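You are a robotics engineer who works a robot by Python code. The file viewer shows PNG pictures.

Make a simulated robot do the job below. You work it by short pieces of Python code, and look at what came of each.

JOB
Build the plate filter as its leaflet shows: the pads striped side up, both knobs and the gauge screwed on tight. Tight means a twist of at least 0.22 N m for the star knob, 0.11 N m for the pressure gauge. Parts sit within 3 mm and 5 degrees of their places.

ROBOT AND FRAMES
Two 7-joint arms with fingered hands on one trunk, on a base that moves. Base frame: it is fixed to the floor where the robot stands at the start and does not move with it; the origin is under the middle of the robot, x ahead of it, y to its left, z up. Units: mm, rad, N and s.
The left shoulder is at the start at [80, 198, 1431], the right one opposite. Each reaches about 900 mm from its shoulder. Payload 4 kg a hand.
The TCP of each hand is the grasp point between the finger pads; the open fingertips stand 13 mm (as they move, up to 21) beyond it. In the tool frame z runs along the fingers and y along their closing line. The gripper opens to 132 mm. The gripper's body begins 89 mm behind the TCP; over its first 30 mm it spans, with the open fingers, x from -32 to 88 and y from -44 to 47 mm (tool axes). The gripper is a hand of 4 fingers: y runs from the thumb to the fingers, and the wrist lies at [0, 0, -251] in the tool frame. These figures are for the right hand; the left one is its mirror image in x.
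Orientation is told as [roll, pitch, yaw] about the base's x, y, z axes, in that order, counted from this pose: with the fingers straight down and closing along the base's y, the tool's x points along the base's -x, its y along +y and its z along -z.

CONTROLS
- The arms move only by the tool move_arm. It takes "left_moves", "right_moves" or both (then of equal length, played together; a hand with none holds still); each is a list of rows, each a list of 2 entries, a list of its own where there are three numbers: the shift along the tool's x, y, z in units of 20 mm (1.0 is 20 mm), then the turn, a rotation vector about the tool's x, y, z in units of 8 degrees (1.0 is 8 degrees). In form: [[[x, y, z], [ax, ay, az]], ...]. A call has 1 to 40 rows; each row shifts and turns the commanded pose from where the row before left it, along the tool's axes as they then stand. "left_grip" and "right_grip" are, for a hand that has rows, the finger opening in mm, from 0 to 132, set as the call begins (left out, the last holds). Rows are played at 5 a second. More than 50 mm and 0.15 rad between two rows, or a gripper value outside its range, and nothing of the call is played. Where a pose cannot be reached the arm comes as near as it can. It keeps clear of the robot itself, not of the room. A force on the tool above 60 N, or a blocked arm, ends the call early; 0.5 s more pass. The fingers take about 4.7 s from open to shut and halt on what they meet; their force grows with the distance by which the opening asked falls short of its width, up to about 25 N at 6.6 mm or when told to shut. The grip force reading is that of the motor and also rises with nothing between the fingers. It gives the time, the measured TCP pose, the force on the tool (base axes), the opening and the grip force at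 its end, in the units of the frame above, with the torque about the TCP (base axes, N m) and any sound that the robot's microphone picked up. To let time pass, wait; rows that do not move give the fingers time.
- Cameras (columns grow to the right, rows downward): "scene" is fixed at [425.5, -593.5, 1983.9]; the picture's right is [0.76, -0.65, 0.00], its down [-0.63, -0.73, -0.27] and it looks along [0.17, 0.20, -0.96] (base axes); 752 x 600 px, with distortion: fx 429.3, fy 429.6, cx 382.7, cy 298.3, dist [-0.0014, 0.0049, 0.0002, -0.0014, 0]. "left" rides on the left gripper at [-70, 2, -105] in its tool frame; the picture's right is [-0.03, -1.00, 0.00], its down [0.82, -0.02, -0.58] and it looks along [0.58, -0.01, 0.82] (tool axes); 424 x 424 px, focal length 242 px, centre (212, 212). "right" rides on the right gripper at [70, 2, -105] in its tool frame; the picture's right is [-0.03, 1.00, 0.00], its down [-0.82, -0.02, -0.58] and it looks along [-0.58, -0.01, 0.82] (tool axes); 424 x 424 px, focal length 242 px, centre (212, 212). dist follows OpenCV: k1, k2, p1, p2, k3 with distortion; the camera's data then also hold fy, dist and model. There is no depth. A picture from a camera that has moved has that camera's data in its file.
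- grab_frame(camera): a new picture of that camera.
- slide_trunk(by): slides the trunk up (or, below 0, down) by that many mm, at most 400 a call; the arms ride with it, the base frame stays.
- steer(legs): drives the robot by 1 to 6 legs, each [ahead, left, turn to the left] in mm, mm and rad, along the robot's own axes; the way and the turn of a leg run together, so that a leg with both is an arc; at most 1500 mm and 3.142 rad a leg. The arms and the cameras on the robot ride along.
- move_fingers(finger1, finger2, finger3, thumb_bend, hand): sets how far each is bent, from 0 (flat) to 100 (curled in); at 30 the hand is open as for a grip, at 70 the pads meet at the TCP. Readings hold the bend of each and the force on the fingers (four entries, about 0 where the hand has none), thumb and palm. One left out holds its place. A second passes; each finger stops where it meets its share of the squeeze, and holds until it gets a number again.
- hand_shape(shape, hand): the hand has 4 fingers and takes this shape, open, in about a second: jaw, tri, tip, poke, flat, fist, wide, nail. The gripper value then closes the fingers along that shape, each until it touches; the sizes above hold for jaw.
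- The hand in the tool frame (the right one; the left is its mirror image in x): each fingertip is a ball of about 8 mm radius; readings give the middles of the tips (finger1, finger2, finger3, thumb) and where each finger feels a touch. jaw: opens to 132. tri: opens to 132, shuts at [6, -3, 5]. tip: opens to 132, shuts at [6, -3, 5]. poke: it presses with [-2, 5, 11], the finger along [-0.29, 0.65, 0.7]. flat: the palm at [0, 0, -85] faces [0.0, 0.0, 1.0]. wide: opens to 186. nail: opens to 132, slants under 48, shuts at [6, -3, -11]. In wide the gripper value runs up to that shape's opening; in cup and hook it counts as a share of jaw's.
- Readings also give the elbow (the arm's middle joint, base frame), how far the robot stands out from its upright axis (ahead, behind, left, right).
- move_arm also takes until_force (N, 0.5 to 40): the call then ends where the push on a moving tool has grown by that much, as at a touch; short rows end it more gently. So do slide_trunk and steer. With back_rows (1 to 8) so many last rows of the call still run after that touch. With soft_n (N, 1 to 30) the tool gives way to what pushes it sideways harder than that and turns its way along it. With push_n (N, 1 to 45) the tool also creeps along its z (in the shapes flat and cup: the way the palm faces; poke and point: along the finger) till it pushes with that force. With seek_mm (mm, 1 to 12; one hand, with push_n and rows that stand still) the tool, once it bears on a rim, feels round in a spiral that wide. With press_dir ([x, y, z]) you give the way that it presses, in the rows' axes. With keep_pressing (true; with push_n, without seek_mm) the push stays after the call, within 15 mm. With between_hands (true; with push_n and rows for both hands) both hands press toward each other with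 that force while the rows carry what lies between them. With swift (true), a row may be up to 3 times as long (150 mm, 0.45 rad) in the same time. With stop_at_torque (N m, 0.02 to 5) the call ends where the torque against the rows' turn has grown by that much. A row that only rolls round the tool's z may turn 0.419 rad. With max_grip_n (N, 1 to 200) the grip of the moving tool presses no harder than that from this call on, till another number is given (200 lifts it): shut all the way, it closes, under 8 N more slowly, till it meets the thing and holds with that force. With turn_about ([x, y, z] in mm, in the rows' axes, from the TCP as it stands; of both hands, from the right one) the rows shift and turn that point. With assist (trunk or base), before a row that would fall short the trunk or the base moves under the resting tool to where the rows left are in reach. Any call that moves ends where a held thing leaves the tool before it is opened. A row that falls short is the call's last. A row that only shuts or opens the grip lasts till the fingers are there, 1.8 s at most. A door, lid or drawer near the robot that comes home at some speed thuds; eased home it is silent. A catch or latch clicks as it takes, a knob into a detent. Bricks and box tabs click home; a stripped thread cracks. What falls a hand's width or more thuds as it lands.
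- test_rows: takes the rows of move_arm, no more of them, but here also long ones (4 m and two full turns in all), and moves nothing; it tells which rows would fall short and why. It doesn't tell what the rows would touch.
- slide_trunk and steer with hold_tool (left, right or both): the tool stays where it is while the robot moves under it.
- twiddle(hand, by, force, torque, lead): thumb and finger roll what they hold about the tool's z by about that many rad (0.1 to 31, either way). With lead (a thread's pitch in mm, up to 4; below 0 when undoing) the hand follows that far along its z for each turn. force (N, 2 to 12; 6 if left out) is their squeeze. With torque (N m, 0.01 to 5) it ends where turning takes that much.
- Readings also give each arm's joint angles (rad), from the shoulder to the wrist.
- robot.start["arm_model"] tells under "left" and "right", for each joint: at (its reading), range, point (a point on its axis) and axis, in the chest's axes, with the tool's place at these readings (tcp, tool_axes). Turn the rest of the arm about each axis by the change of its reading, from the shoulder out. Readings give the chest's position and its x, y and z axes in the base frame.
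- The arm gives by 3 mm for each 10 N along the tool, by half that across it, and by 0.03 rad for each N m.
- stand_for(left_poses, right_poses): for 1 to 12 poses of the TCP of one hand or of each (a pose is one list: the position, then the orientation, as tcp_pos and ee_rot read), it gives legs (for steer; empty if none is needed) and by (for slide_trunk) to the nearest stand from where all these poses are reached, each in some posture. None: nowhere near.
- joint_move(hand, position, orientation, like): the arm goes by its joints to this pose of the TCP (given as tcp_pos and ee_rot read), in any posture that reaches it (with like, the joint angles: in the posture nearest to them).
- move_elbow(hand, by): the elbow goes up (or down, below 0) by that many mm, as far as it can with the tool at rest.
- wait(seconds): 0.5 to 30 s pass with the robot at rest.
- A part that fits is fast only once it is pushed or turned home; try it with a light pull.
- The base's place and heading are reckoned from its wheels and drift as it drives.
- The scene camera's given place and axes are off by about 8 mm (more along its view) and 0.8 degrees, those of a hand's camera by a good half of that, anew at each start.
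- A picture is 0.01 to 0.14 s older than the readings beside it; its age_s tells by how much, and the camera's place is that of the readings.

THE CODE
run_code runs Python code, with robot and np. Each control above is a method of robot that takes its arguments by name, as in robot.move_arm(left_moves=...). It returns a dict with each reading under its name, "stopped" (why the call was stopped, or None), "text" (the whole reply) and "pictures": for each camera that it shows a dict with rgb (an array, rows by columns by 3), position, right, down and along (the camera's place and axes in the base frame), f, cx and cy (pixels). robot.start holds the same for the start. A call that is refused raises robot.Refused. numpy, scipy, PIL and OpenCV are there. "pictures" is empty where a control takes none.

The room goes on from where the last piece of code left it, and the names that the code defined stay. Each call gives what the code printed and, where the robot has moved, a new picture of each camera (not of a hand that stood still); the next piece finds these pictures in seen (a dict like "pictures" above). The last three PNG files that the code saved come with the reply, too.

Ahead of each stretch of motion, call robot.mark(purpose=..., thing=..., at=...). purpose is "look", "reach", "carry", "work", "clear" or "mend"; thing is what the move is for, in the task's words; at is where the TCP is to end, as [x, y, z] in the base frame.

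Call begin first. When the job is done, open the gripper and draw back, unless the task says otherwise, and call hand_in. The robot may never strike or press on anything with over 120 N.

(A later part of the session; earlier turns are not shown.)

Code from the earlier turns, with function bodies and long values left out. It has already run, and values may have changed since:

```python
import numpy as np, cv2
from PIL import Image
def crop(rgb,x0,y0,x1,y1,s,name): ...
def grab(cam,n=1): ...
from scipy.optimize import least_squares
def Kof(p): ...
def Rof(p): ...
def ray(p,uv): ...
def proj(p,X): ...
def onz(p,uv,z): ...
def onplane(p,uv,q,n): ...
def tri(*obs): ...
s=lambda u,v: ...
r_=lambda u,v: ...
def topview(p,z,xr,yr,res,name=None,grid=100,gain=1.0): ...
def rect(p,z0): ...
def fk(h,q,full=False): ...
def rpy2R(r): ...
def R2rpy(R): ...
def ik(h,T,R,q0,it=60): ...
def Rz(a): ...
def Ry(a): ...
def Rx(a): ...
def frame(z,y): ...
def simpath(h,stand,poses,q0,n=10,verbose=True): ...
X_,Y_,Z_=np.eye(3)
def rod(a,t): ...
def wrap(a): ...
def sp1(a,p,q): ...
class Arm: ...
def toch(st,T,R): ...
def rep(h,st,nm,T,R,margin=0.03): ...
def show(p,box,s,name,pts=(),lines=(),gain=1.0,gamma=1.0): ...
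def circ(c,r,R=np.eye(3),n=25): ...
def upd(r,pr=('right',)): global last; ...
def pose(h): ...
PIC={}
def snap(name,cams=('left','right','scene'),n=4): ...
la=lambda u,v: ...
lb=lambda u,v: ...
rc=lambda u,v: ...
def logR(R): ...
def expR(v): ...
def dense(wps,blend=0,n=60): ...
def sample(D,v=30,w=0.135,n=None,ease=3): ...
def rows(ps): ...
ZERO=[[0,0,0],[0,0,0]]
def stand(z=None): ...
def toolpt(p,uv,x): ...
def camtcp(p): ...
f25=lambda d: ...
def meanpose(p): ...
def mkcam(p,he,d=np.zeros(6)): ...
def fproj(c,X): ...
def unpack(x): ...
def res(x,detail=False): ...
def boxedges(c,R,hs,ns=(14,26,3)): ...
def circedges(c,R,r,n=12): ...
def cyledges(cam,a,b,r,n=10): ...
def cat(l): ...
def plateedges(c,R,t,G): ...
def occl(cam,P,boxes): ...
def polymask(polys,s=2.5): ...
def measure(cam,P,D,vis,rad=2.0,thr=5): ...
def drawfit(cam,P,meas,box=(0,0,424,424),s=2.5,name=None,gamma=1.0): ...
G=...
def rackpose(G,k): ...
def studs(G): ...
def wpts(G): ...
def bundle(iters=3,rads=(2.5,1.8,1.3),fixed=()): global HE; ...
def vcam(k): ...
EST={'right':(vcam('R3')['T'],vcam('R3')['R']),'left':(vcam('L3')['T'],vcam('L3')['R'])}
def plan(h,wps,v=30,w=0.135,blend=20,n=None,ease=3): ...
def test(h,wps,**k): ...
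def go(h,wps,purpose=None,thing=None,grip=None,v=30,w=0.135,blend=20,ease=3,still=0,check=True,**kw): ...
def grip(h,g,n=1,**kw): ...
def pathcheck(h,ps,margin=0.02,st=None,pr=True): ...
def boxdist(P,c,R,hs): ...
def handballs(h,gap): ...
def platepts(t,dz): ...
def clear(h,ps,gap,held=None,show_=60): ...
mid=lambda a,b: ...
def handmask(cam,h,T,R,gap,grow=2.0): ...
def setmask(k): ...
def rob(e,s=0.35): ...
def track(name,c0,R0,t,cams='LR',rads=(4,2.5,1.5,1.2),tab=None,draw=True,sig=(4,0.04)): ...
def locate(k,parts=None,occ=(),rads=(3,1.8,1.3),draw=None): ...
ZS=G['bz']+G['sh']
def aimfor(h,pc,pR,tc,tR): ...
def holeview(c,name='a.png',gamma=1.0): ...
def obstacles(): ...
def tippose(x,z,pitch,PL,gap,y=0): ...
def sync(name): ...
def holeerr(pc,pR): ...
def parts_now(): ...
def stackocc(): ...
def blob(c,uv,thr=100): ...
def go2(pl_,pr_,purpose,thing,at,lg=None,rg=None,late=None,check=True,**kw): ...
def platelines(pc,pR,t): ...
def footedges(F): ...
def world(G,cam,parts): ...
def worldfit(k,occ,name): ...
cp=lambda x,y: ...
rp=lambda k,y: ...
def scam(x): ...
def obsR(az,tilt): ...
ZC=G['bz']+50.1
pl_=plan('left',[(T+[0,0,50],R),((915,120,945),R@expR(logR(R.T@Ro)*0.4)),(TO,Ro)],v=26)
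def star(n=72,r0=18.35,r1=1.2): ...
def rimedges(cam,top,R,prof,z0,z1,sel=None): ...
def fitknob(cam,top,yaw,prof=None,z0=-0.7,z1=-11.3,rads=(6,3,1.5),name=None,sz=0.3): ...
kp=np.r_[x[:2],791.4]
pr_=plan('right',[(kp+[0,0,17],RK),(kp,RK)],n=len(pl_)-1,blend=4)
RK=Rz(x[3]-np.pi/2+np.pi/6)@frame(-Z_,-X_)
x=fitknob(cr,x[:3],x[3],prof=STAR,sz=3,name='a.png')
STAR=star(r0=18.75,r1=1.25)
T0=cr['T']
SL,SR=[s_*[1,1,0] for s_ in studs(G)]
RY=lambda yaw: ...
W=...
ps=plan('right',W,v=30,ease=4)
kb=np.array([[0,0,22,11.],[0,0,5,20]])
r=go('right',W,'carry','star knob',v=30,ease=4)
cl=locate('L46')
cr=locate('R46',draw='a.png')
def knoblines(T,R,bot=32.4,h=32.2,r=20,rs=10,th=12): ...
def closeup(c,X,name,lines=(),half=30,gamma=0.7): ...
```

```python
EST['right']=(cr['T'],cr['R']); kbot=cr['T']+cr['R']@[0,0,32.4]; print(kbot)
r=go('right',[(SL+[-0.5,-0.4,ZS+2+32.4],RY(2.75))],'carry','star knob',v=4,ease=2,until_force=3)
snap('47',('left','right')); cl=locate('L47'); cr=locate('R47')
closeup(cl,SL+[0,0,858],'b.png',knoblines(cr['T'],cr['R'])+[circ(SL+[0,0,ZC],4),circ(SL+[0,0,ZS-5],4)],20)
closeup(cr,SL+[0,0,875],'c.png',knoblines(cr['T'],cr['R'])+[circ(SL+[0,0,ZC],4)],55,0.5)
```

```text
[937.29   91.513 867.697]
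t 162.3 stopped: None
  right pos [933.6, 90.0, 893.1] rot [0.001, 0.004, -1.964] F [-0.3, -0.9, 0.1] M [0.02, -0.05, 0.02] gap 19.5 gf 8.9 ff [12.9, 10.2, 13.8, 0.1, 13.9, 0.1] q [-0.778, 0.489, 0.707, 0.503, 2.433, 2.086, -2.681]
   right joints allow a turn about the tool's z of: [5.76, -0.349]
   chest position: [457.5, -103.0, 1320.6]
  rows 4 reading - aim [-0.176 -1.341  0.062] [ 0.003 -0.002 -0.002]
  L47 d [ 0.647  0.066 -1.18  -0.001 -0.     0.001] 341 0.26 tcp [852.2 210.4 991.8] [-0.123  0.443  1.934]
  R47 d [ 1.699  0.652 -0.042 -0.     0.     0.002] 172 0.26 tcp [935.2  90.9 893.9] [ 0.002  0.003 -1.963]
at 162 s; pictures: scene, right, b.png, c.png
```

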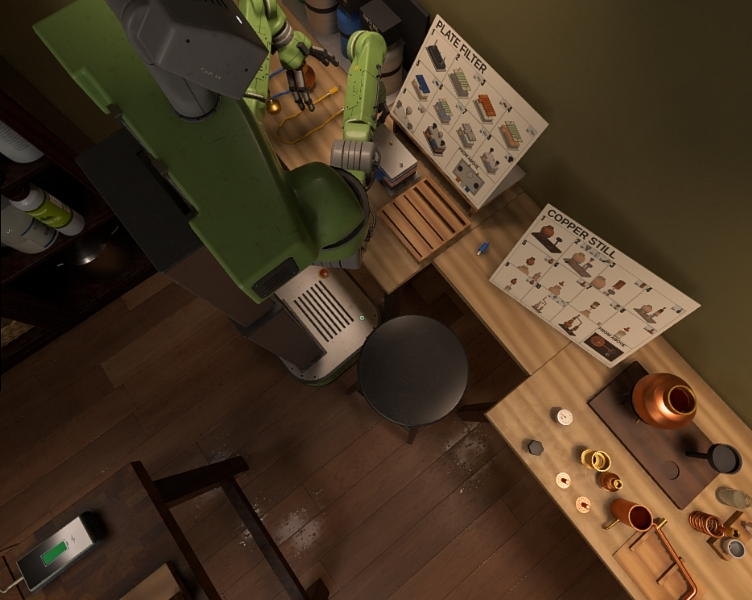

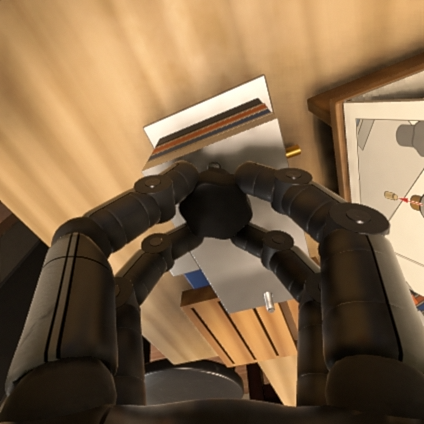

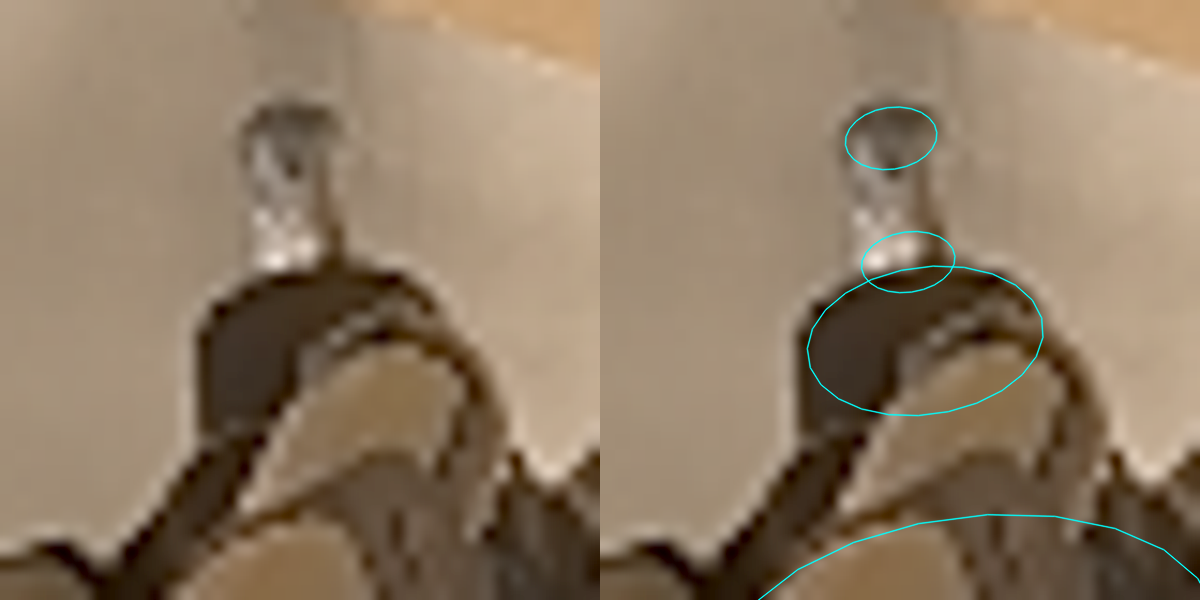

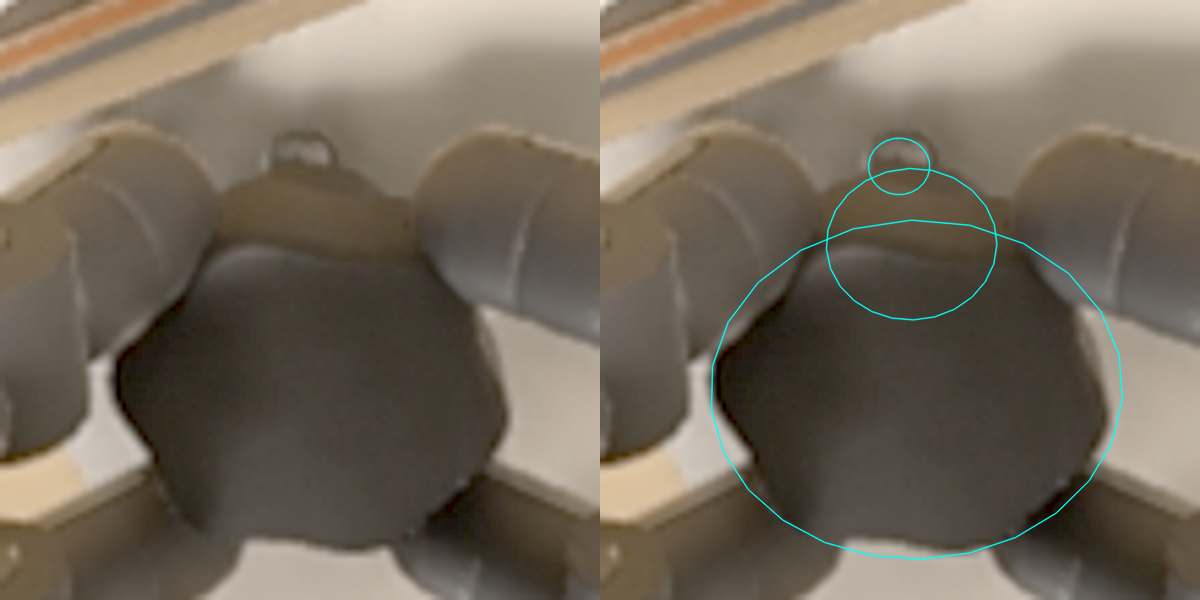

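```python
T,R=cr['T'],cr['R']; EST['right']=(T,R)
r=go('right',[(T+[-0.2,0.6,-1.5],R),(T+[-0.2,0.6,-16],R)],'carry','star knob',v=1.5,ease=1,blend=0,until_force=3)
snap('48',('left','right')); cl=locate('L48'); cr=locate('R48'); print('knob bottom - stud top',cr['T'][2]-32.4-ZS,'gap to cover',cr['T'][2]-32.4-ZC)
closeup(cl,SL+[0,0,858],'b.png',knoblines(cr['T'],cr['R'])+[circ(SL+[0,0,ZC],4)],20)
closeup(cr,SL+[0,0,872],'c.png',knoblines(cr['T'],cr['R'])+[circ(SL+[0,0,ZC],4)],55,0.5)
```

```text
t 165.2 stopped: None
  right pos [934.1, 91.5, 878.7] rot [0.001, 0.004, -1.964] F [0.7, 0.2, -0.2] M [0.0, 0.01, 0.0] gap 19.8 gf 8.4 ff [12.8, 10.3, 13.8, 0.0, 14.1, 0.0] q [-0.78, 0.501, 0.658, 0.504, 2.463, 2.033, -2.649]
   right joints allow a turn about the tool's z of: [5.76, -0.349]
   chest position: [457.5, -102.9, 1320.6]
  rows 12 reading - aim [-0.921 -0.01   0.847] [ 0.001  0.001 -0.001]
  L48 d [ 0.671  0.11  -1.186 -0.001 -0.     0.001] 331 0.27 tcp [852.3 210.5 991.7] [-0.124  0.443  1.934]
  R48 d [ 2.065  0.886 -0.621 -0.001  0.     0.001] 153 0.23 tcp [934.8  92.  877.8] [ 0.001  0.003 -1.963]
knob bottom - stud top -13.265815319690887 gap to cover 5.511239550096889
at 165 s; pictures: scene, right, b.png, c.png
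```

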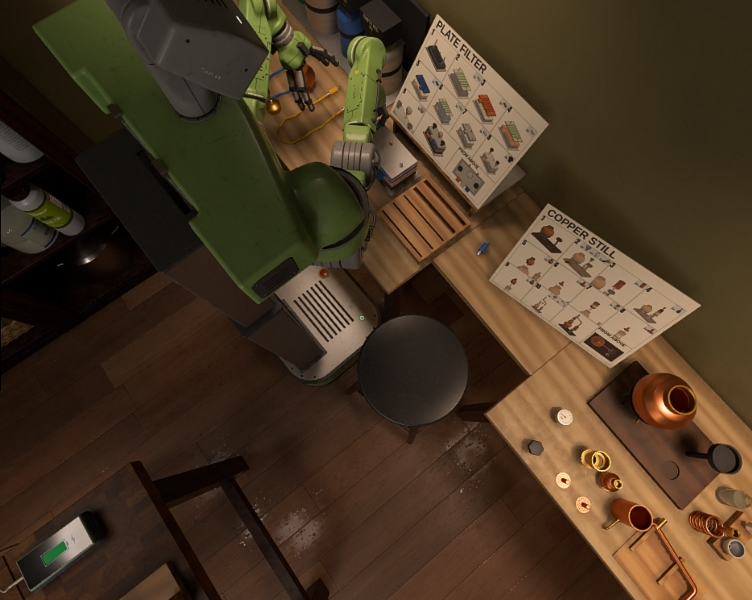

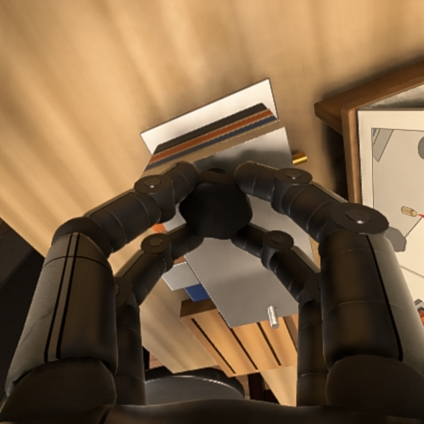

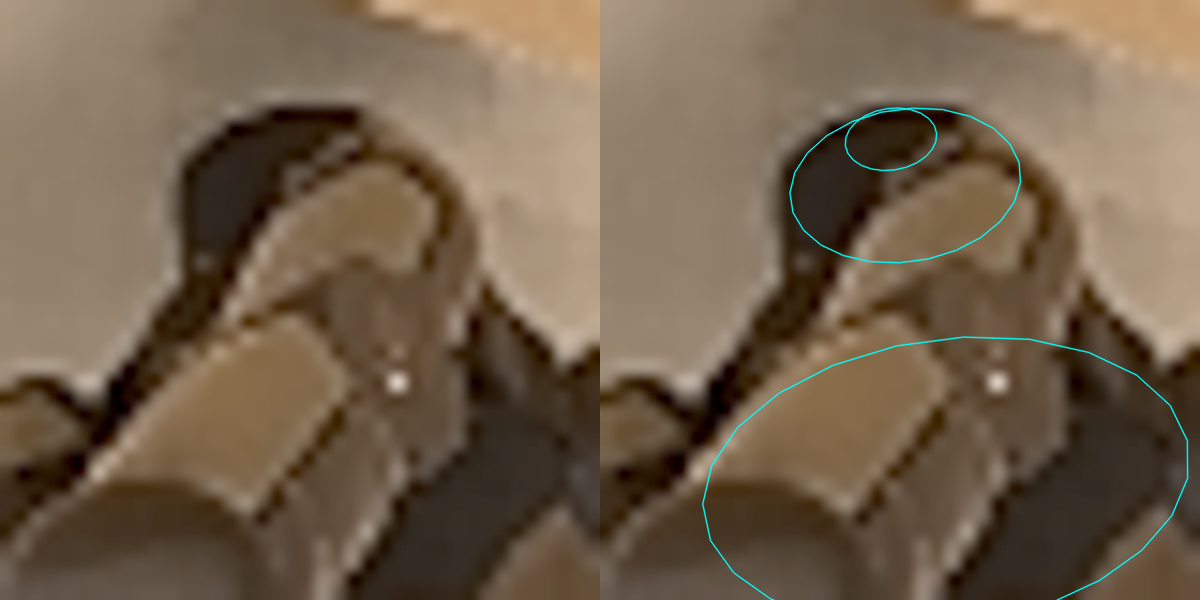

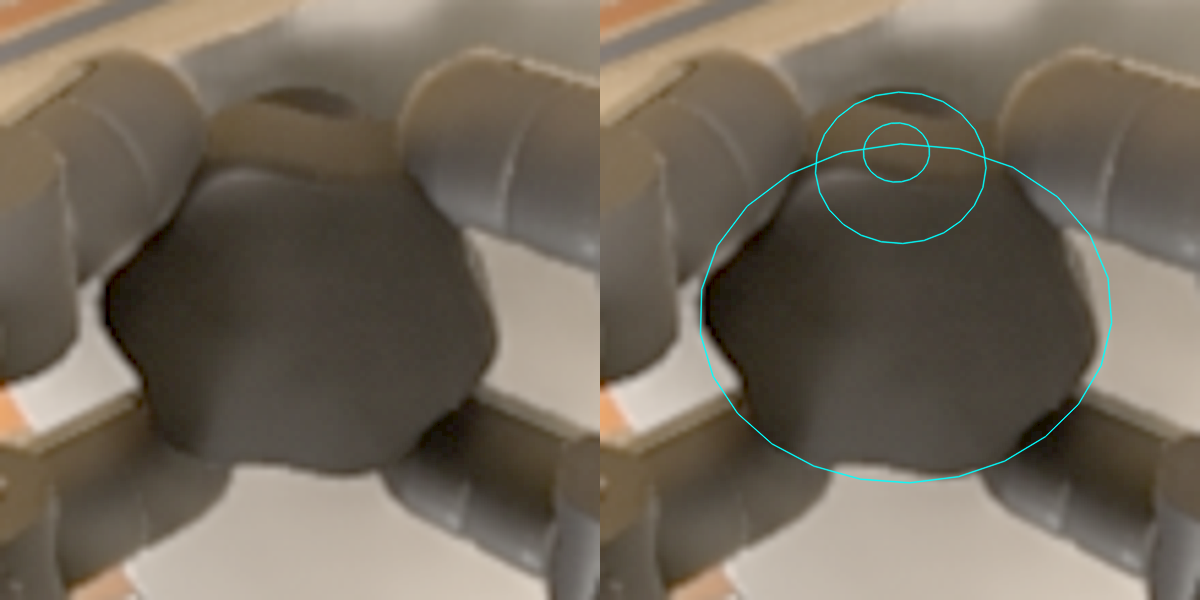

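```python
T,R=cr['T'],cr['R']; EST['right']=(T,R)
r=go('right',[(T+[0,0,-7],R)],'carry','star knob',v=0.8,ease=1,blend=0,until_force=3)
snap('49',('left','right')); cl=locate('L49'); cr=locate('R49'); print('gap to cover',cr['T'][2]-32.4-ZC)
```

```text
t 166.4 stopped: stopped in row 3 (right hand): the force on the tool changed by as much as was asked; the commanded pose now lies on the row's line, as far along as the tool got
  right pos [933.4, 90.5, 877.4] rot [0.001, 0.004, -1.964] F [-0.2, 2.1, -0.6] M [0.06, 0.03, 0.01] gap 19.2 gf 8.6 ff [13.5, 10.3, 14.4, 0.1, 14.7, 0.1] q [-0.78, 0.497, 0.658, 0.506, 2.464, 2.032, -2.649]
   right joints allow a turn about the tool's z of: [5.76, -0.349]
   chest position: [457.7, -102.6, 1320.7]
   stopped in row 3 (right hand): the force on the tool changed by as much as was asked; the commanded pose now lies on the row's line, as far along as the tool got
  rows 10 reading - aim [-1.4   -1.485  6.628] [ 0.001 -0.    -0.001]
  L49 d [ 0.673  0.163 -1.287 -0.001 -0.     0.001] 337 0.29 tcp [852.3 210.7 991.6] [-0.123  0.443  1.934]
  R49 d [ 0.908  1.438 -1.245 -0.001  0.     0.001] 144 0.26 tcp [933.1  92.1 876.8] [ 0.002  0.003 -1.964]
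gap to cover 4.546948192066452
at 166 s; pictures: scene
```

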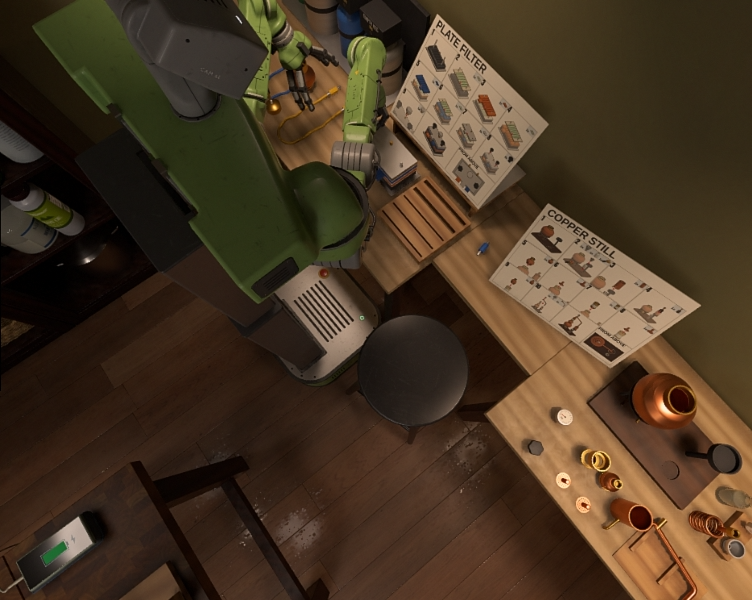

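```python
def turnrows(a,w=0.2,ease=3,dz=0.0):
    n=1; prof=lambda n:np.array([min(1,(i+0.7)/ease,(n-i-0.3)/min(ease,2)) for i in range(n)])
    while prof(n).sum()*w<abs(a): n+=1
    p=prof(n)/prof(n).sum(); return [[[0,0,float(dz*u/20)],[0,0,float(a*u/np.radians(8))]] for u in p]
robot.mark(purpose='work',thing='star knob',at=[934.3,91.7,875.0])
r=upd(robot.move_arm(right_moves=turnrows(5.24,0.2,6),push_n=3,stop_at_torque=0.15)); print(r['right_fingertips'])
snap('50',('left','right')); cl=locate('L50'); cr=locate('R50'); print('gap to cover',cr['T'][2]-32.4-ZC)
closeup(cl,SL+[0,0,858],'b.png',[circ(SL+[0,0,ZC],10),circ(SL+[0,0,ZC+32.2],20)],25)
closeup(cr,SL+[0,0,872],'c.png',knoblines(cr['T'],cr['R']),55,0.5)
```

```text
t 172.9 stopped: None
  right pos [933.4, 90.9, 876.5] rot [0.002, 0.0, -0.925] F [0.6, 1.6, 3.7] M [0.01, 0.05, 0.01] gap 18.9 gf 12.3 ff [17.1, 14.6, 18.3, 0.1, 18.8, 0.1] q [-0.778, 0.677, 0.131, 0.977, 2.349, 2.227, 2.48]
   right joints allow a turn about the tool's z of: [0.524, -5.585]
   chest position: [457.0, -102.9, 1320.7]
[[17.6, 16.9, 4.7], [-18.0, 15.5, 4.0], [-17.5, -14.1, 3.9], [19.0, -15.2, 4.6]]
  L50 d [ 0.822  0.149 -1.11  -0.001 -0.     0.001] 338 0.28 tcp [851.9 210.6 991.9] [-0.124  0.443  1.933]
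  R50 d [ 1.415  1.032 -1.237  0.     0.     0.   ] 160 0.33 tcp [934.3  91.9 874.9] [ 0.003 -0.    -0.925]
gap to cover 2.6088079125595414
at 173 s; pictures: scene, right, b.png, c.png
```

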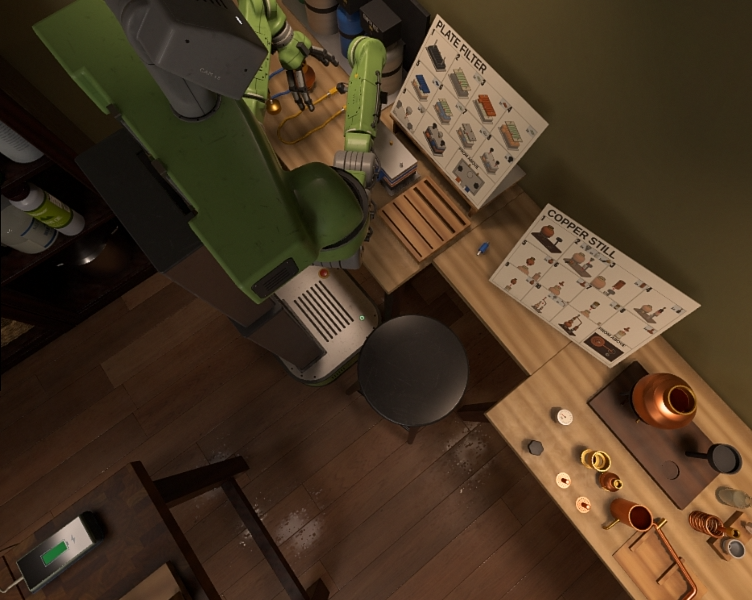

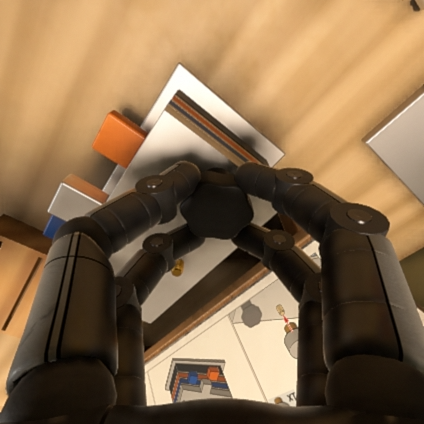

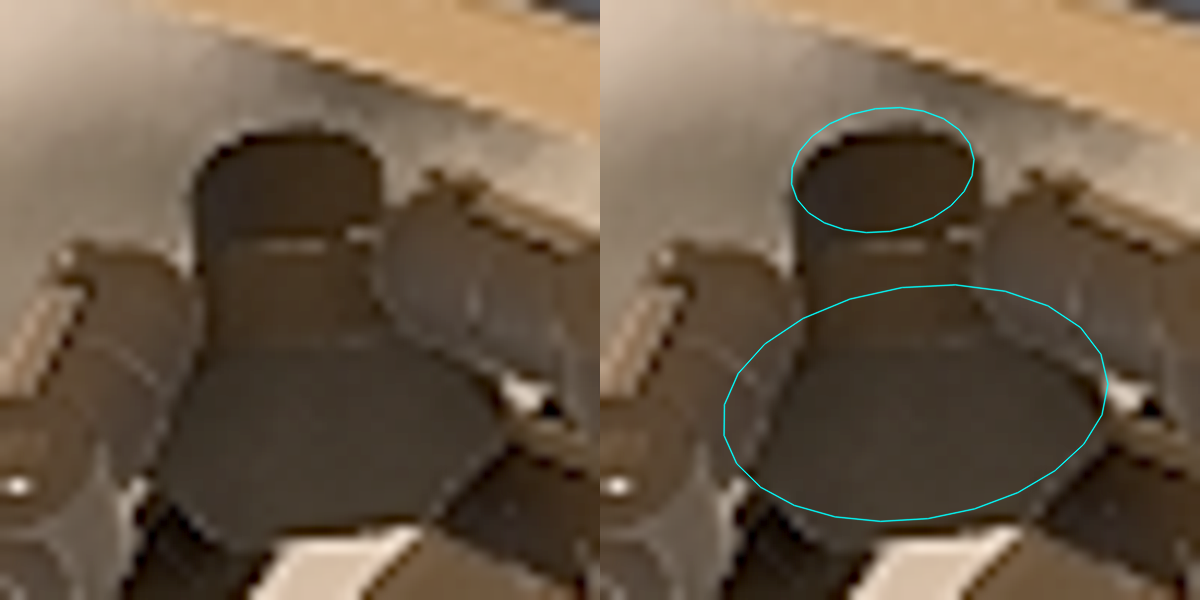

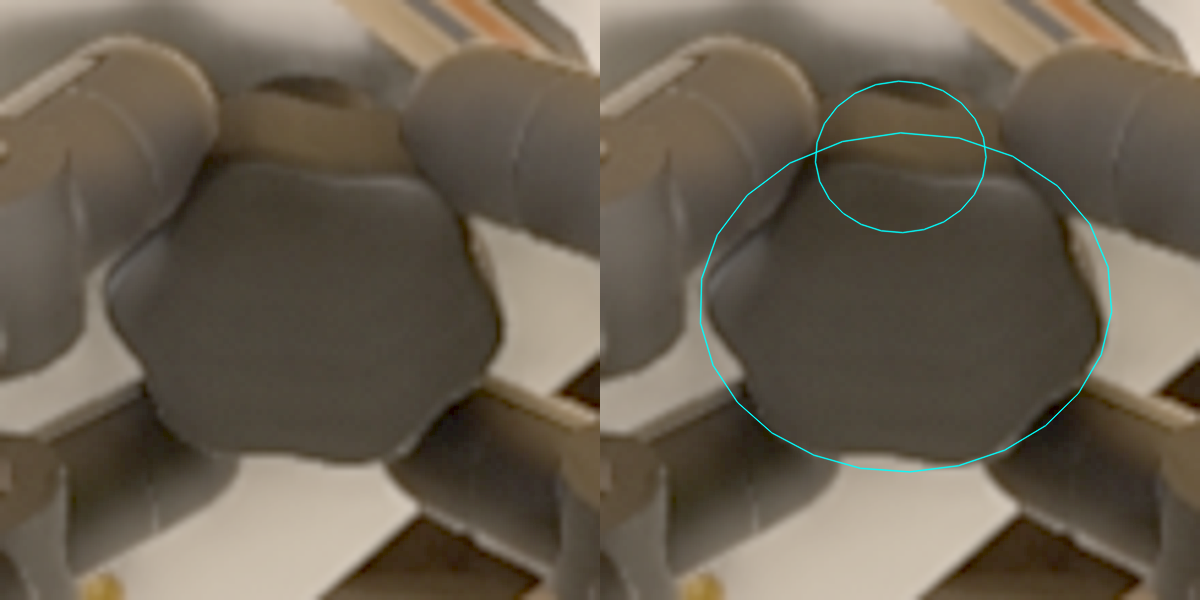

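```python
def stemgap(cl,axis,rs=10,z=2.0):
    cam=dict(cl); cam['mask']=None; v=cl['position']-axis; a0=np.arctan2(v[1],v[0]); an=a0+np.linspace(-0.8,0.8,17)
    Pf=lambda z:axis+np.stack([rs*np.cos(an),rs*np.sin(an),ZC+z+0*an],1); Dd=np.stack([-np.sin(an),np.cos(an),0*an],1)
    for rad in (3,1.5):
        idx,m,n=measure(cam,Pf(z),Dd,np.ones(17,bool),rad,25)
        z=least_squares(lambda z:rob(((fproj(cam,Pf(z[0])[idx])-m)*n).sum(1),0.6),[z]).x[0]
    return round(z,2),len(idx)
for k in ('L48','L49','L50'): print(k,stemgap(PIC[k]['fit'],SL,z=4))
def regrip(back,thing,at,opening=36,force=12,dz=0):
    robot.mark(purpose='work',thing=thing,at=[round(float(a),1) for a in at])
    r=grip('right',opening,1)
    r=upd(robot.move_arm(right_moves=turnrows(-back,0.4,3,dz),stop_at_torque=0.15)); assert r['stopped'] is None
    return r
r=regrip(5.14,'star knob',SL+[0,0,874.5])
snap('51',('left','right')); cl=locate('L51'); cr=locate('R51'); print(stemgap(cl,SL))
x=fitknob(cr,SL+[0,0,ZC+35],R2rpy(cr['R'])[2]+np.pi/2,prof=STAR,sz=3,name='a.png'); print('in tool',cr['R'].T@(x[:3]-cr['T']),'star turn',x[3]-R2rpy(cr['R'])[2]-np.pi/2)
```

```text
L48 (np.float64(4.9), 17)
L49 (np.float64(3.27), 17)
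L50 (np.float64(2.47), 17)
t 174.7 stopped: None
  right pos [933.7, 91.1, 876.5] rot [0.001, -0.001, -0.92] F [-0.4, -0.9, 0.5] M [0.01, -0.04, -0.03] gap 35.3 gf 0.1 ff [0.0, 0.0, 0.1, 0.0, 0.0, 0.0] q [-0.778, 0.679, 0.131, 0.974, 2.347, 2.227, 2.477]
   right joints allow a turn about the tool's z of: [0.524, -5.585]
   chest position: [457.5, -103.0, 1320.6]
  tips [[18.3, 25.6, 6.1], [-17.4, 26.1, 4.9], [-18.0, -26.1, 5.6], [18.8, -26.1, 6.4]]
t 178.3 stopped: None
  right pos [933.7, 90.6, 874.3] rot [-0.003, 0.006, -2.065] F [-0.2, -0.3, 1.1] M [-0.01, 0.02, 0.0] gap 34.8 gf 0.1 ff [0.0, 0.0, 0.0, 0.0, 0.0, 0.0] q [-0.777, 0.503, 0.628, 0.534, 2.466, 2.037, -2.553]
   right joints allow a turn about the tool's z of: [5.585, -0.524]
   chest position: [457.5, -102.9, 1320.6]
  L51 d [ 0.577  0.145 -1.177 -0.001 -0.001  0.001] 332 0.26 tcp [852.2 210.6 991.7] [-0.124  0.443  1.934]
  R51 d [ 0.594  1.37  -0.963 -0.    -0.     0.001] 137 0.22 tcp [933.   91.2 873.7] [-0.003  0.004 -2.064]
(np.float64(1.77), 17)
  knob fit [932.631  92.222 876.286  -0.581] 49 0.2 mean -0.02
in tool [ 0.778 -0.827 -2.599] star turn -0.08766032673108759
at 178 s; pictures: scene, right, a.png
```

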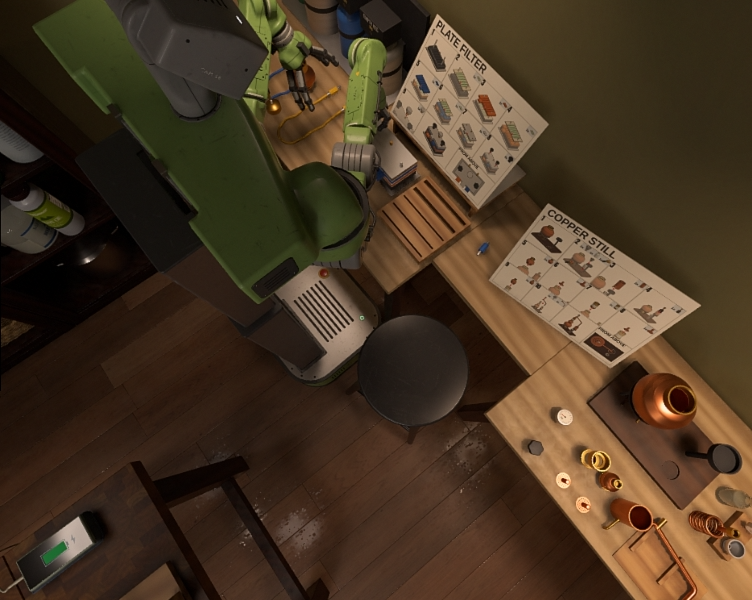

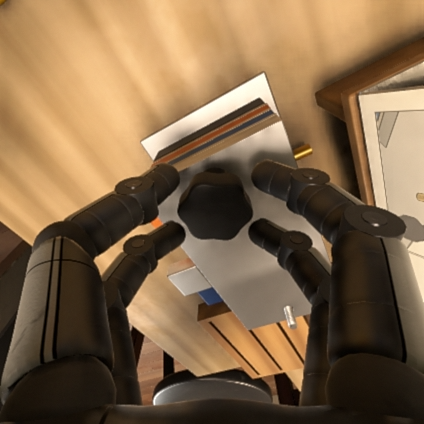

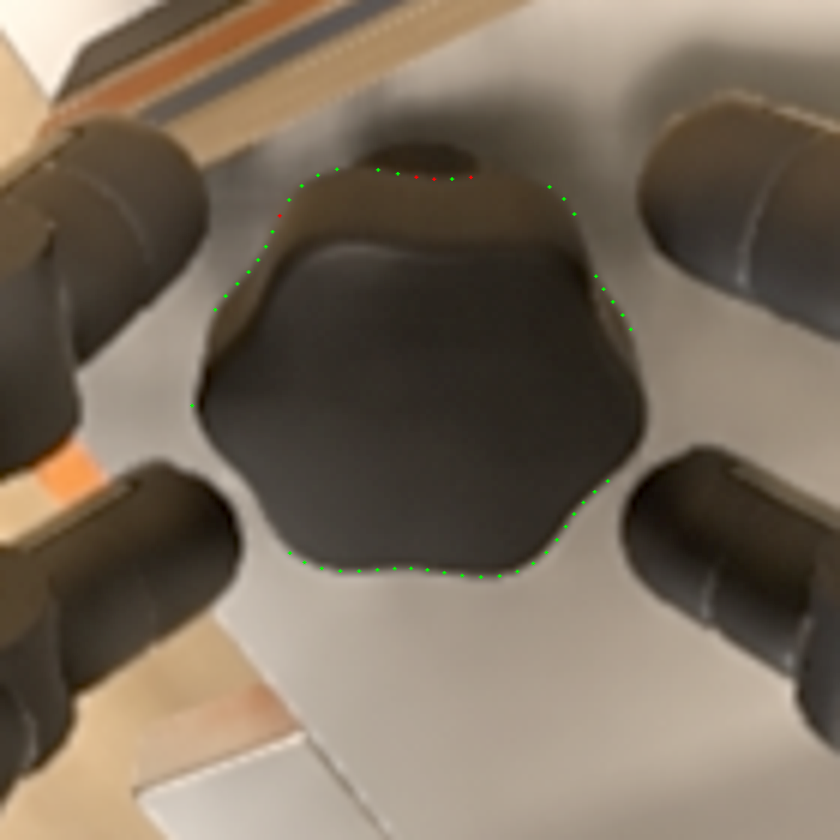

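```python
r=upd(robot.move_arm(right_moves=[[[0.02,-0.03,0],[0,0,0.6]]]+[ZERO]*6,right_grip=0,max_grip_n=12))
y0=R2rpy(pose('right')[1])[2]
r=upd(robot.move_arm(right_moves=turnrows(5.2,0.14,3),push_n=3,stop_at_torque=0.12)); print('turned',(y0-R2rpy(pose('right')[1])[2])%(2*np.pi))
snap('52',('left','right')); cl=locate('L52'); cr=locate('R52'); print(stemgap(cl,SL,z=1))
closeup(cl,SL+[0,0,858],'b.png',[circ(SL+[0,0,ZC],10),circ(SL+[0,0,ZC+32.2],20)],25)
closeup(cr,SL+[0,0,872],'c.png',knoblines(cr['T'],cr['R']),55,0.5)
```

```text
t 179.9 stopped: None
  right pos [933.0, 90.1, 873.3] rot [-0.005, 0.005, -2.144] F [0.1, 0.0, 0.3] M [0.03, -0.04, 0.02] gap 17.8 gf 8.8 ff [8.2, 6.7, 6.4, 0.1, 8.3, 0.1] q [-0.778, 0.51, 0.614, 0.541, 2.463, 2.04, -2.471]
   right joints allow a turn about the tool's z of: [5.585, -0.524]
   chest position: [457.8, -103.0, 1320.6]
t 188.4 stopped: None
  right pos [934.9, 91.7, 872.0] rot [0.004, 0.006, -1.067] F [2.3, 0.5, 1.4] M [0.03, -0.02, 0.03] gap 19.5 gf 11.5 ff [13.3, 10.7, 13.6, 0.0, 12.0, 0.1] q [-0.778, 0.675, 0.117, 0.986, 2.36, 2.213, 2.632]
   right joints allow a turn about the tool's z of: [0.349, -5.76]
   chest position: [457.7, -103.0, 1320.7]
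turned 5.206185307179586
  L52 d [ 0.658  0.214 -1.131 -0.001 -0.     0.001] 344 0.25 tcp [852.3 210.6 991.8] [-0.123  0.443  1.934]
  R52 d [ 0.345  1.303 -0.745 -0.     0.    -0.001] 132 0.29 tcp [934.2  92.  871.1] [ 0.003  0.003 -1.068]
(np.float64(1.42), 17)
at 188 s; pictures: scene, right, b.png, c.png
```

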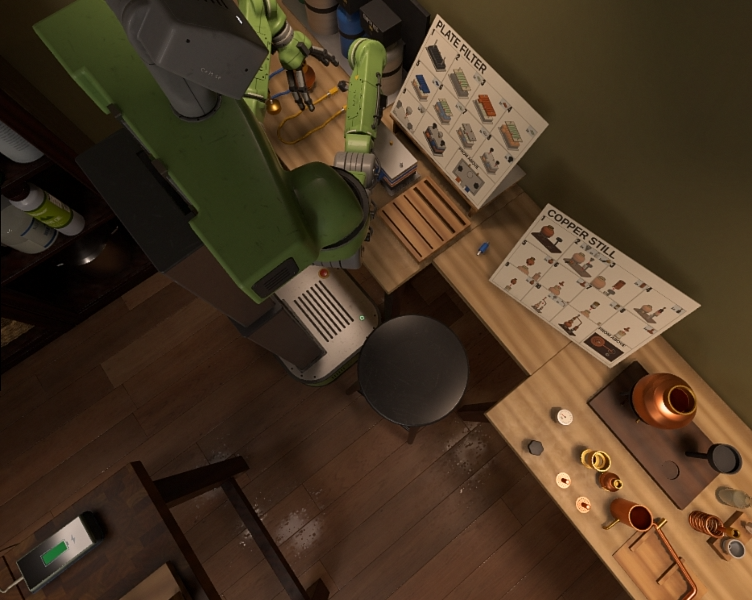

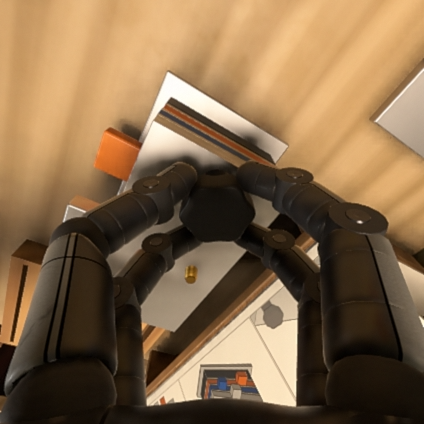

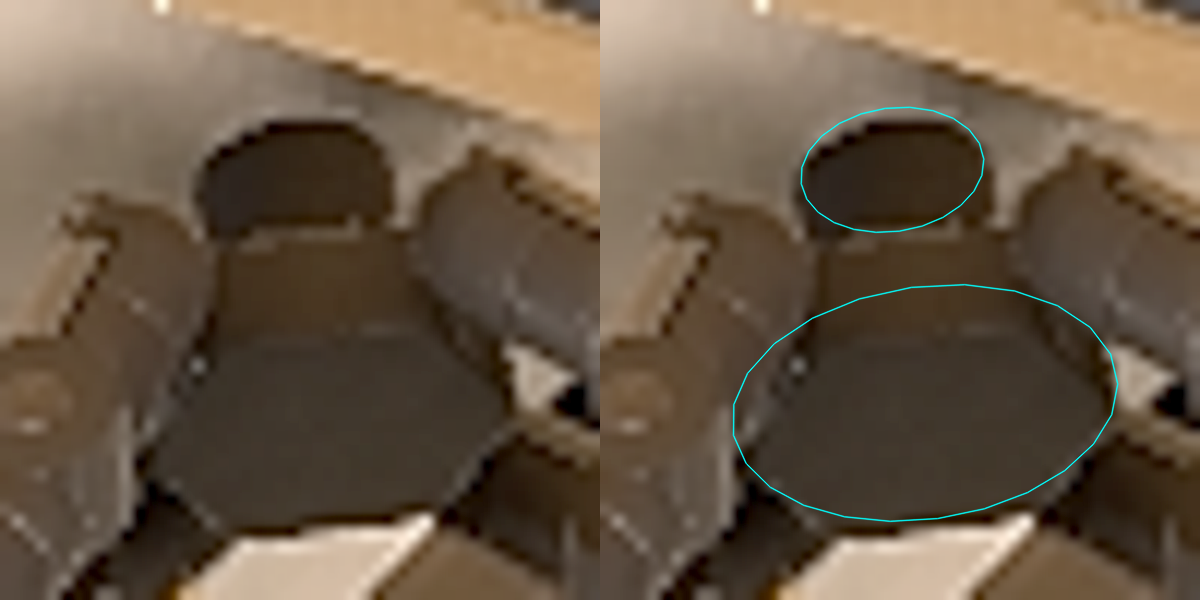

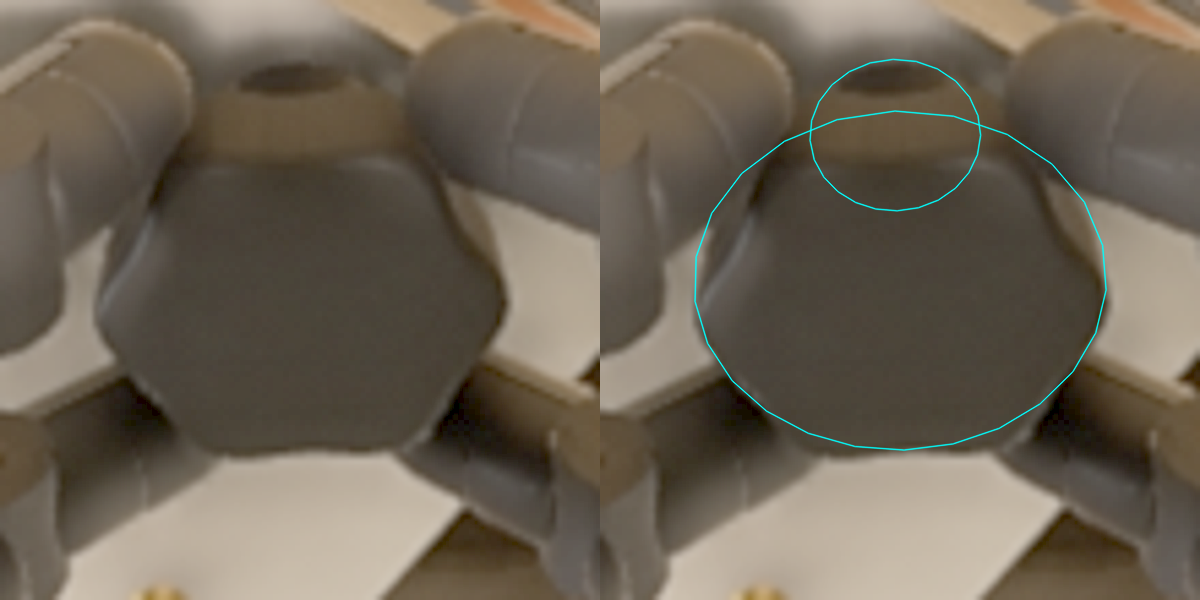

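```python
def yawnow(): return R2rpy(pose('right')[1])[2]
def stroke(a,w,tq,force=12):
    upd(robot.move_arm(right_moves=[ZERO],right_grip=0,max_grip_n=force)); y0=yawnow()
    r=upd(robot.move_arm(right_moves=turnrows(a,w,3),push_n=2.5,stop_at_torque=tq)); print('turned',round((y0-yawnow())%(2*np.pi),2)); return r
r=regrip(5.24,'star knob',SL+[0,0,873],dz=-1.5)
r=stroke(5.24,0.14,0.12)
snap('53',('left','right')); cl=locate('L53'); cr=locate('R53'); print(stemgap(cl,SL,z=0.5))
```

```text
t 189.9 stopped: None
  right pos [933.0, 91.6, 870.7] rot [0.002, 0.006, -1.065] F [1.0, 1.0, 0.2] M [0.01, 0.01, 0.01] gap 36.6 gf 0.0 ff [0.0, 0.0, 0.1, 0.0, 0.1, 0.0] q [-0.778, 0.675, 0.113, 0.984, 2.365, 2.208, 2.634]
   right joints allow a turn about the tool's z of: [0.349, -5.76]
   chest position: [457.5, -103.0, 1320.6]
  tips [[17.7, 26.9, 5.3], [-18.2, 27.5, 4.9], [-17.6, -25.5, 6.3], [18.9, -26.9, 4.8]]
t 193.7 stopped: None
  right pos [933.4, 91.3, 871.5] rot [-0.003, 0.004, -2.111] F [-0.6, 0.9, 0.8] M [-0.01, -0.01, 0.01] gap 36.1 gf 0.1 ff [0.1, 0.1, 0.0, 0.1, 0.0, 0.0] q [-0.78, 0.511, 0.609, 0.538, 2.466, 2.033, -2.503]
   right joints allow a turn about the tool's z of: [5.585, -0.524]
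   chest position: [457.5, -103.0, 1320.6]
t 195.2 stopped: None
  right pos [933.7, 91.6, 871.1] rot [-0.005, 0.004, -2.11] F [0.0, -0.2, 0.4] M [0.04, 0.02, 0.0] gap 20.7 gf 8.6 ff [7.1, 6.3, 6.3, 0.0, 6.2, 0.0] q [-0.78, 0.515, 0.606, 0.536, 2.468, 2.032, -2.505]
   right joints allow a turn about the tool's z of: [5.585, -0.524]
   chest position: [457.7, -102.9, 1320.6]
t 203.7 stopped: None
  right pos [934.2, 91.8, 869.8] rot [0.005, 0.006, -1.072] F [3.7, 0.6, 2.5] M [0.0, 0.03, 0.03] gap 19.7 gf 11.9 ff [11.9, 11.3, 11.2, 0.0, 10.2, 0.1] q [-0.778, 0.675, 0.113, 0.986, 2.367, 2.206, 2.639]
   right joints allow a turn about the tool's z of: [0.349, -5.76]
   chest position: [457.8, -103.0, 1320.7]
turned 5.25
  L53 d [ 0.623  0.232 -1.145 -0.001 -0.001  0.001] 340 0.25 tcp [852.2 210.7 991.7] [-0.124  0.443  1.934]
  R53 d [ 0.485  1.08  -0.521 -0.001  0.     0.   ] 130 0.24 tcp [933.7  92.2 869.6] [ 0.004  0.006 -1.071]
(np.float64(0.35), 17)
at 204 s; pictures: scene
```

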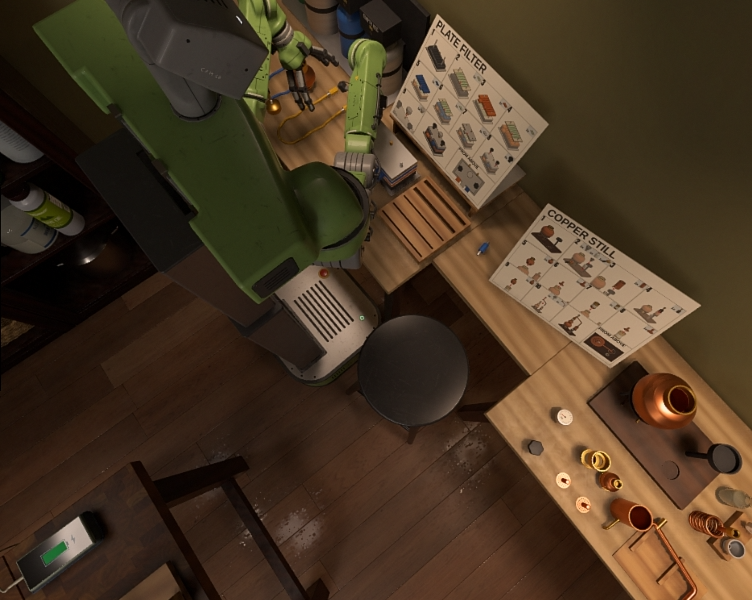

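```python
r=regrip(5.24,'star knob',SL+[0,0,872],dz=-2.0)
r=stroke(3.2,0.085,0.12,force=16)
snap('54',('left','right')); cl=locate('L54'); cr=locate('R54'); print(stemgap(cl,SL,z=0.0))
closeup(cr,SL+[0,0,872],'c.png',knoblines(cr['T'],cr['R']),55,0.5)
```

```text
t 205.1 stopped: None
  right pos [932.9, 91.1, 868.9] rot [0.003, 0.006, -1.065] F [-0.1, 0.1, 0.1] M [-0.02, 0.0, -0.05] gap 36.6 gf 0.0 ff [0.1, 0.0, 0.0, 0.0, 0.0, 0.0] q [-0.78, 0.675, 0.112, 0.983, 2.368, 2.203, 2.639]
   right joints allow a turn about the tool's z of: [0.349, -5.76]
   chest position: [457.5, -103.0, 1320.6]
  tips [[18.1, 25.6, 5.0], [-18.7, 26.2, 5.5], [-18.3, -25.6, 5.2], [18.7, -25.7, 5.7]]
t 208.8 stopped: None
  right pos [932.7, 90.9, 871.5] rot [-0.008, 0.005, -2.104] F [-1.1, 0.6, 0.2] M [-0.02, -0.03, 0.01] gap 37.3 gf 0.0 ff [0.1, 0.1, 0.0, 0.0, 0.1, 0.0] q [-0.778, 0.51, 0.606, 0.543, 2.471, 2.03, -2.506]
   right joints allow a turn about the tool's z of: [5.585, -0.524]
   chest position: [457.4, -103.1, 1320.7]
t 210.3 stopped: None
  right pos [933.6, 91.5, 870.5] rot [-0.007, 0.004, -2.108] F [1.9, -1.3, 0.7] M [-0.01, -0.04, 0.02] gap 22.0 gf 12.3 ff [11.4, 8.7, 7.8, 0.0, 8.4, 0.0] q [-0.778, 0.511, 0.604, 0.543, 2.471, 2.028, -2.503]
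   right joints allow a turn about the tool's z of: [5.585, -0.524]
   chest position: [458.0, -103.1, 1320.6]
t 218.6 stopped: None
  right pos [935.1, 93.0, 869.4] rot [0.0, -0.005, 0.978] F [4.9, 3.9, 1.9] M [0.0, -0.02, 0.02] gap 22.1 gf 15.7 ff [14.9, 14.8, 16.0, 0.0, 14.9, 0.0] q [-0.78, 0.618, 0.271, 0.855, 2.395, 2.154, 0.625]
   right joints allow a turn about the tool's z of: [2.269, -3.665]
   chest position: [458.2, -101.5, 1321.0]
turned 3.2
  L54 d [ 0.62   0.041 -1.114 -0.001 -0.001  0.001] 330 0.24 tcp [852.4 210.4 991.7] [-0.124  0.443  1.934]
  R54 d [-0.969  0.139 -0.11  -0.     0.001  0.001] 29 0.21 tcp [933.7  93.3 869.2] [ 0.001 -0.006  0.977]
(np.float64(-0.0), 17)
at 219 s; pictures: scene, right, c.png
```

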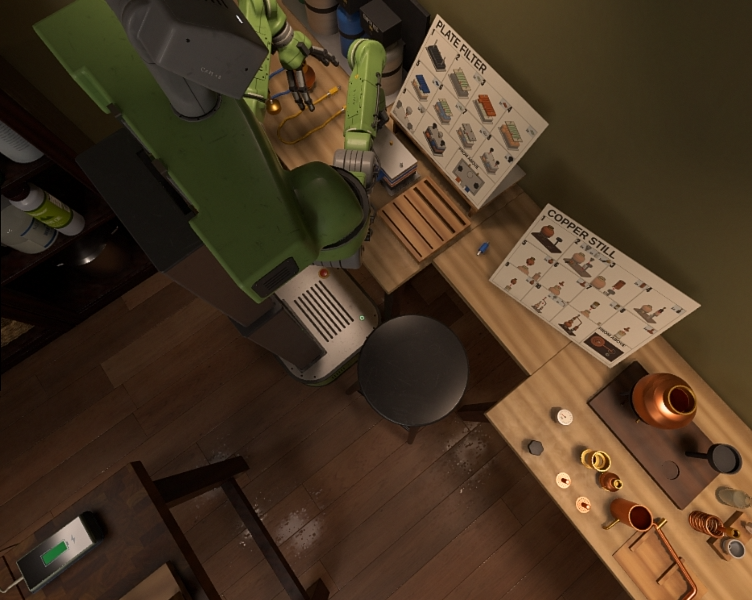

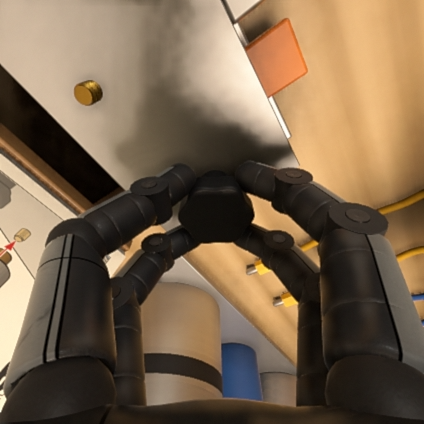

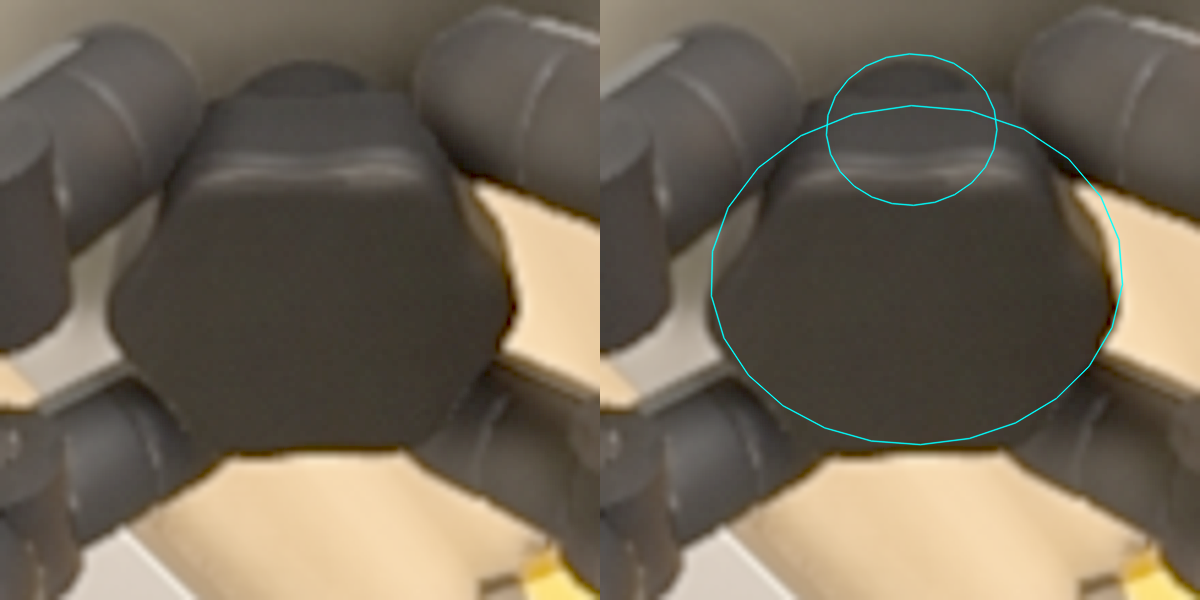

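```python
def turn(a,w,tq,shift=(0,0,0),push=2.5,ease=3,still=0):
    rw=turnrows(a,w,ease)+[ZERO]*still; d=pose('right')[1].T@np.array(shift,float)/20; rw[0]=[[float(u+v) for u,v in zip(rw[0][0],d)],rw[0][1]]; y0=yawnow()
    kw=dict(push_n=push) if push else {}
    r=upd(robot.move_arm(right_moves=rw,stop_at_torque=tq,**kw)); print('turned',round((y0-yawnow()+0.3)%(2*np.pi)-0.3,3)); return r
r=turn(2.05,0.085,0.12,(0.9,0.7,0))
snap('55',('left','right')); cl=locate('L55'); cr=locate('R55'); print(stemgap(cl,SL,z=0.0))
```

```text
t 224.5 stopped: None
  right pos [933.3, 92.5, 868.4] rot [0.003, 0.002, -1.08] F [2.0, -1.6, 1.7] M [0.06, -0.06, 0.08] gap 22.1 gf 16.0 ff [16.0, 14.5, 14.3, 0.0, 14.3, 0.1] q [-0.78, 0.681, 0.11, 0.976, 2.367, 2.197, 2.653]
   right joints allow a turn about the tool's z of: [0.349, -5.76]
   chest position: [458.7, -102.8, 1319.8]
turned 2.058
  L55 d [ 0.653  0.138 -1.132 -0.001 -0.     0.001] 344 0.22 tcp [852.3 210.3 991.8] [-0.123  0.443  1.934]
  R55 d [ 0.741  0.154 -0.645 -0.001  0.    -0.001] 128 0.23 tcp [934.4  92.1 868.3] [ 0.003  0.001 -1.078]
(np.float64(-0.62), 17)
at 225 s; pictures: scene, right
```

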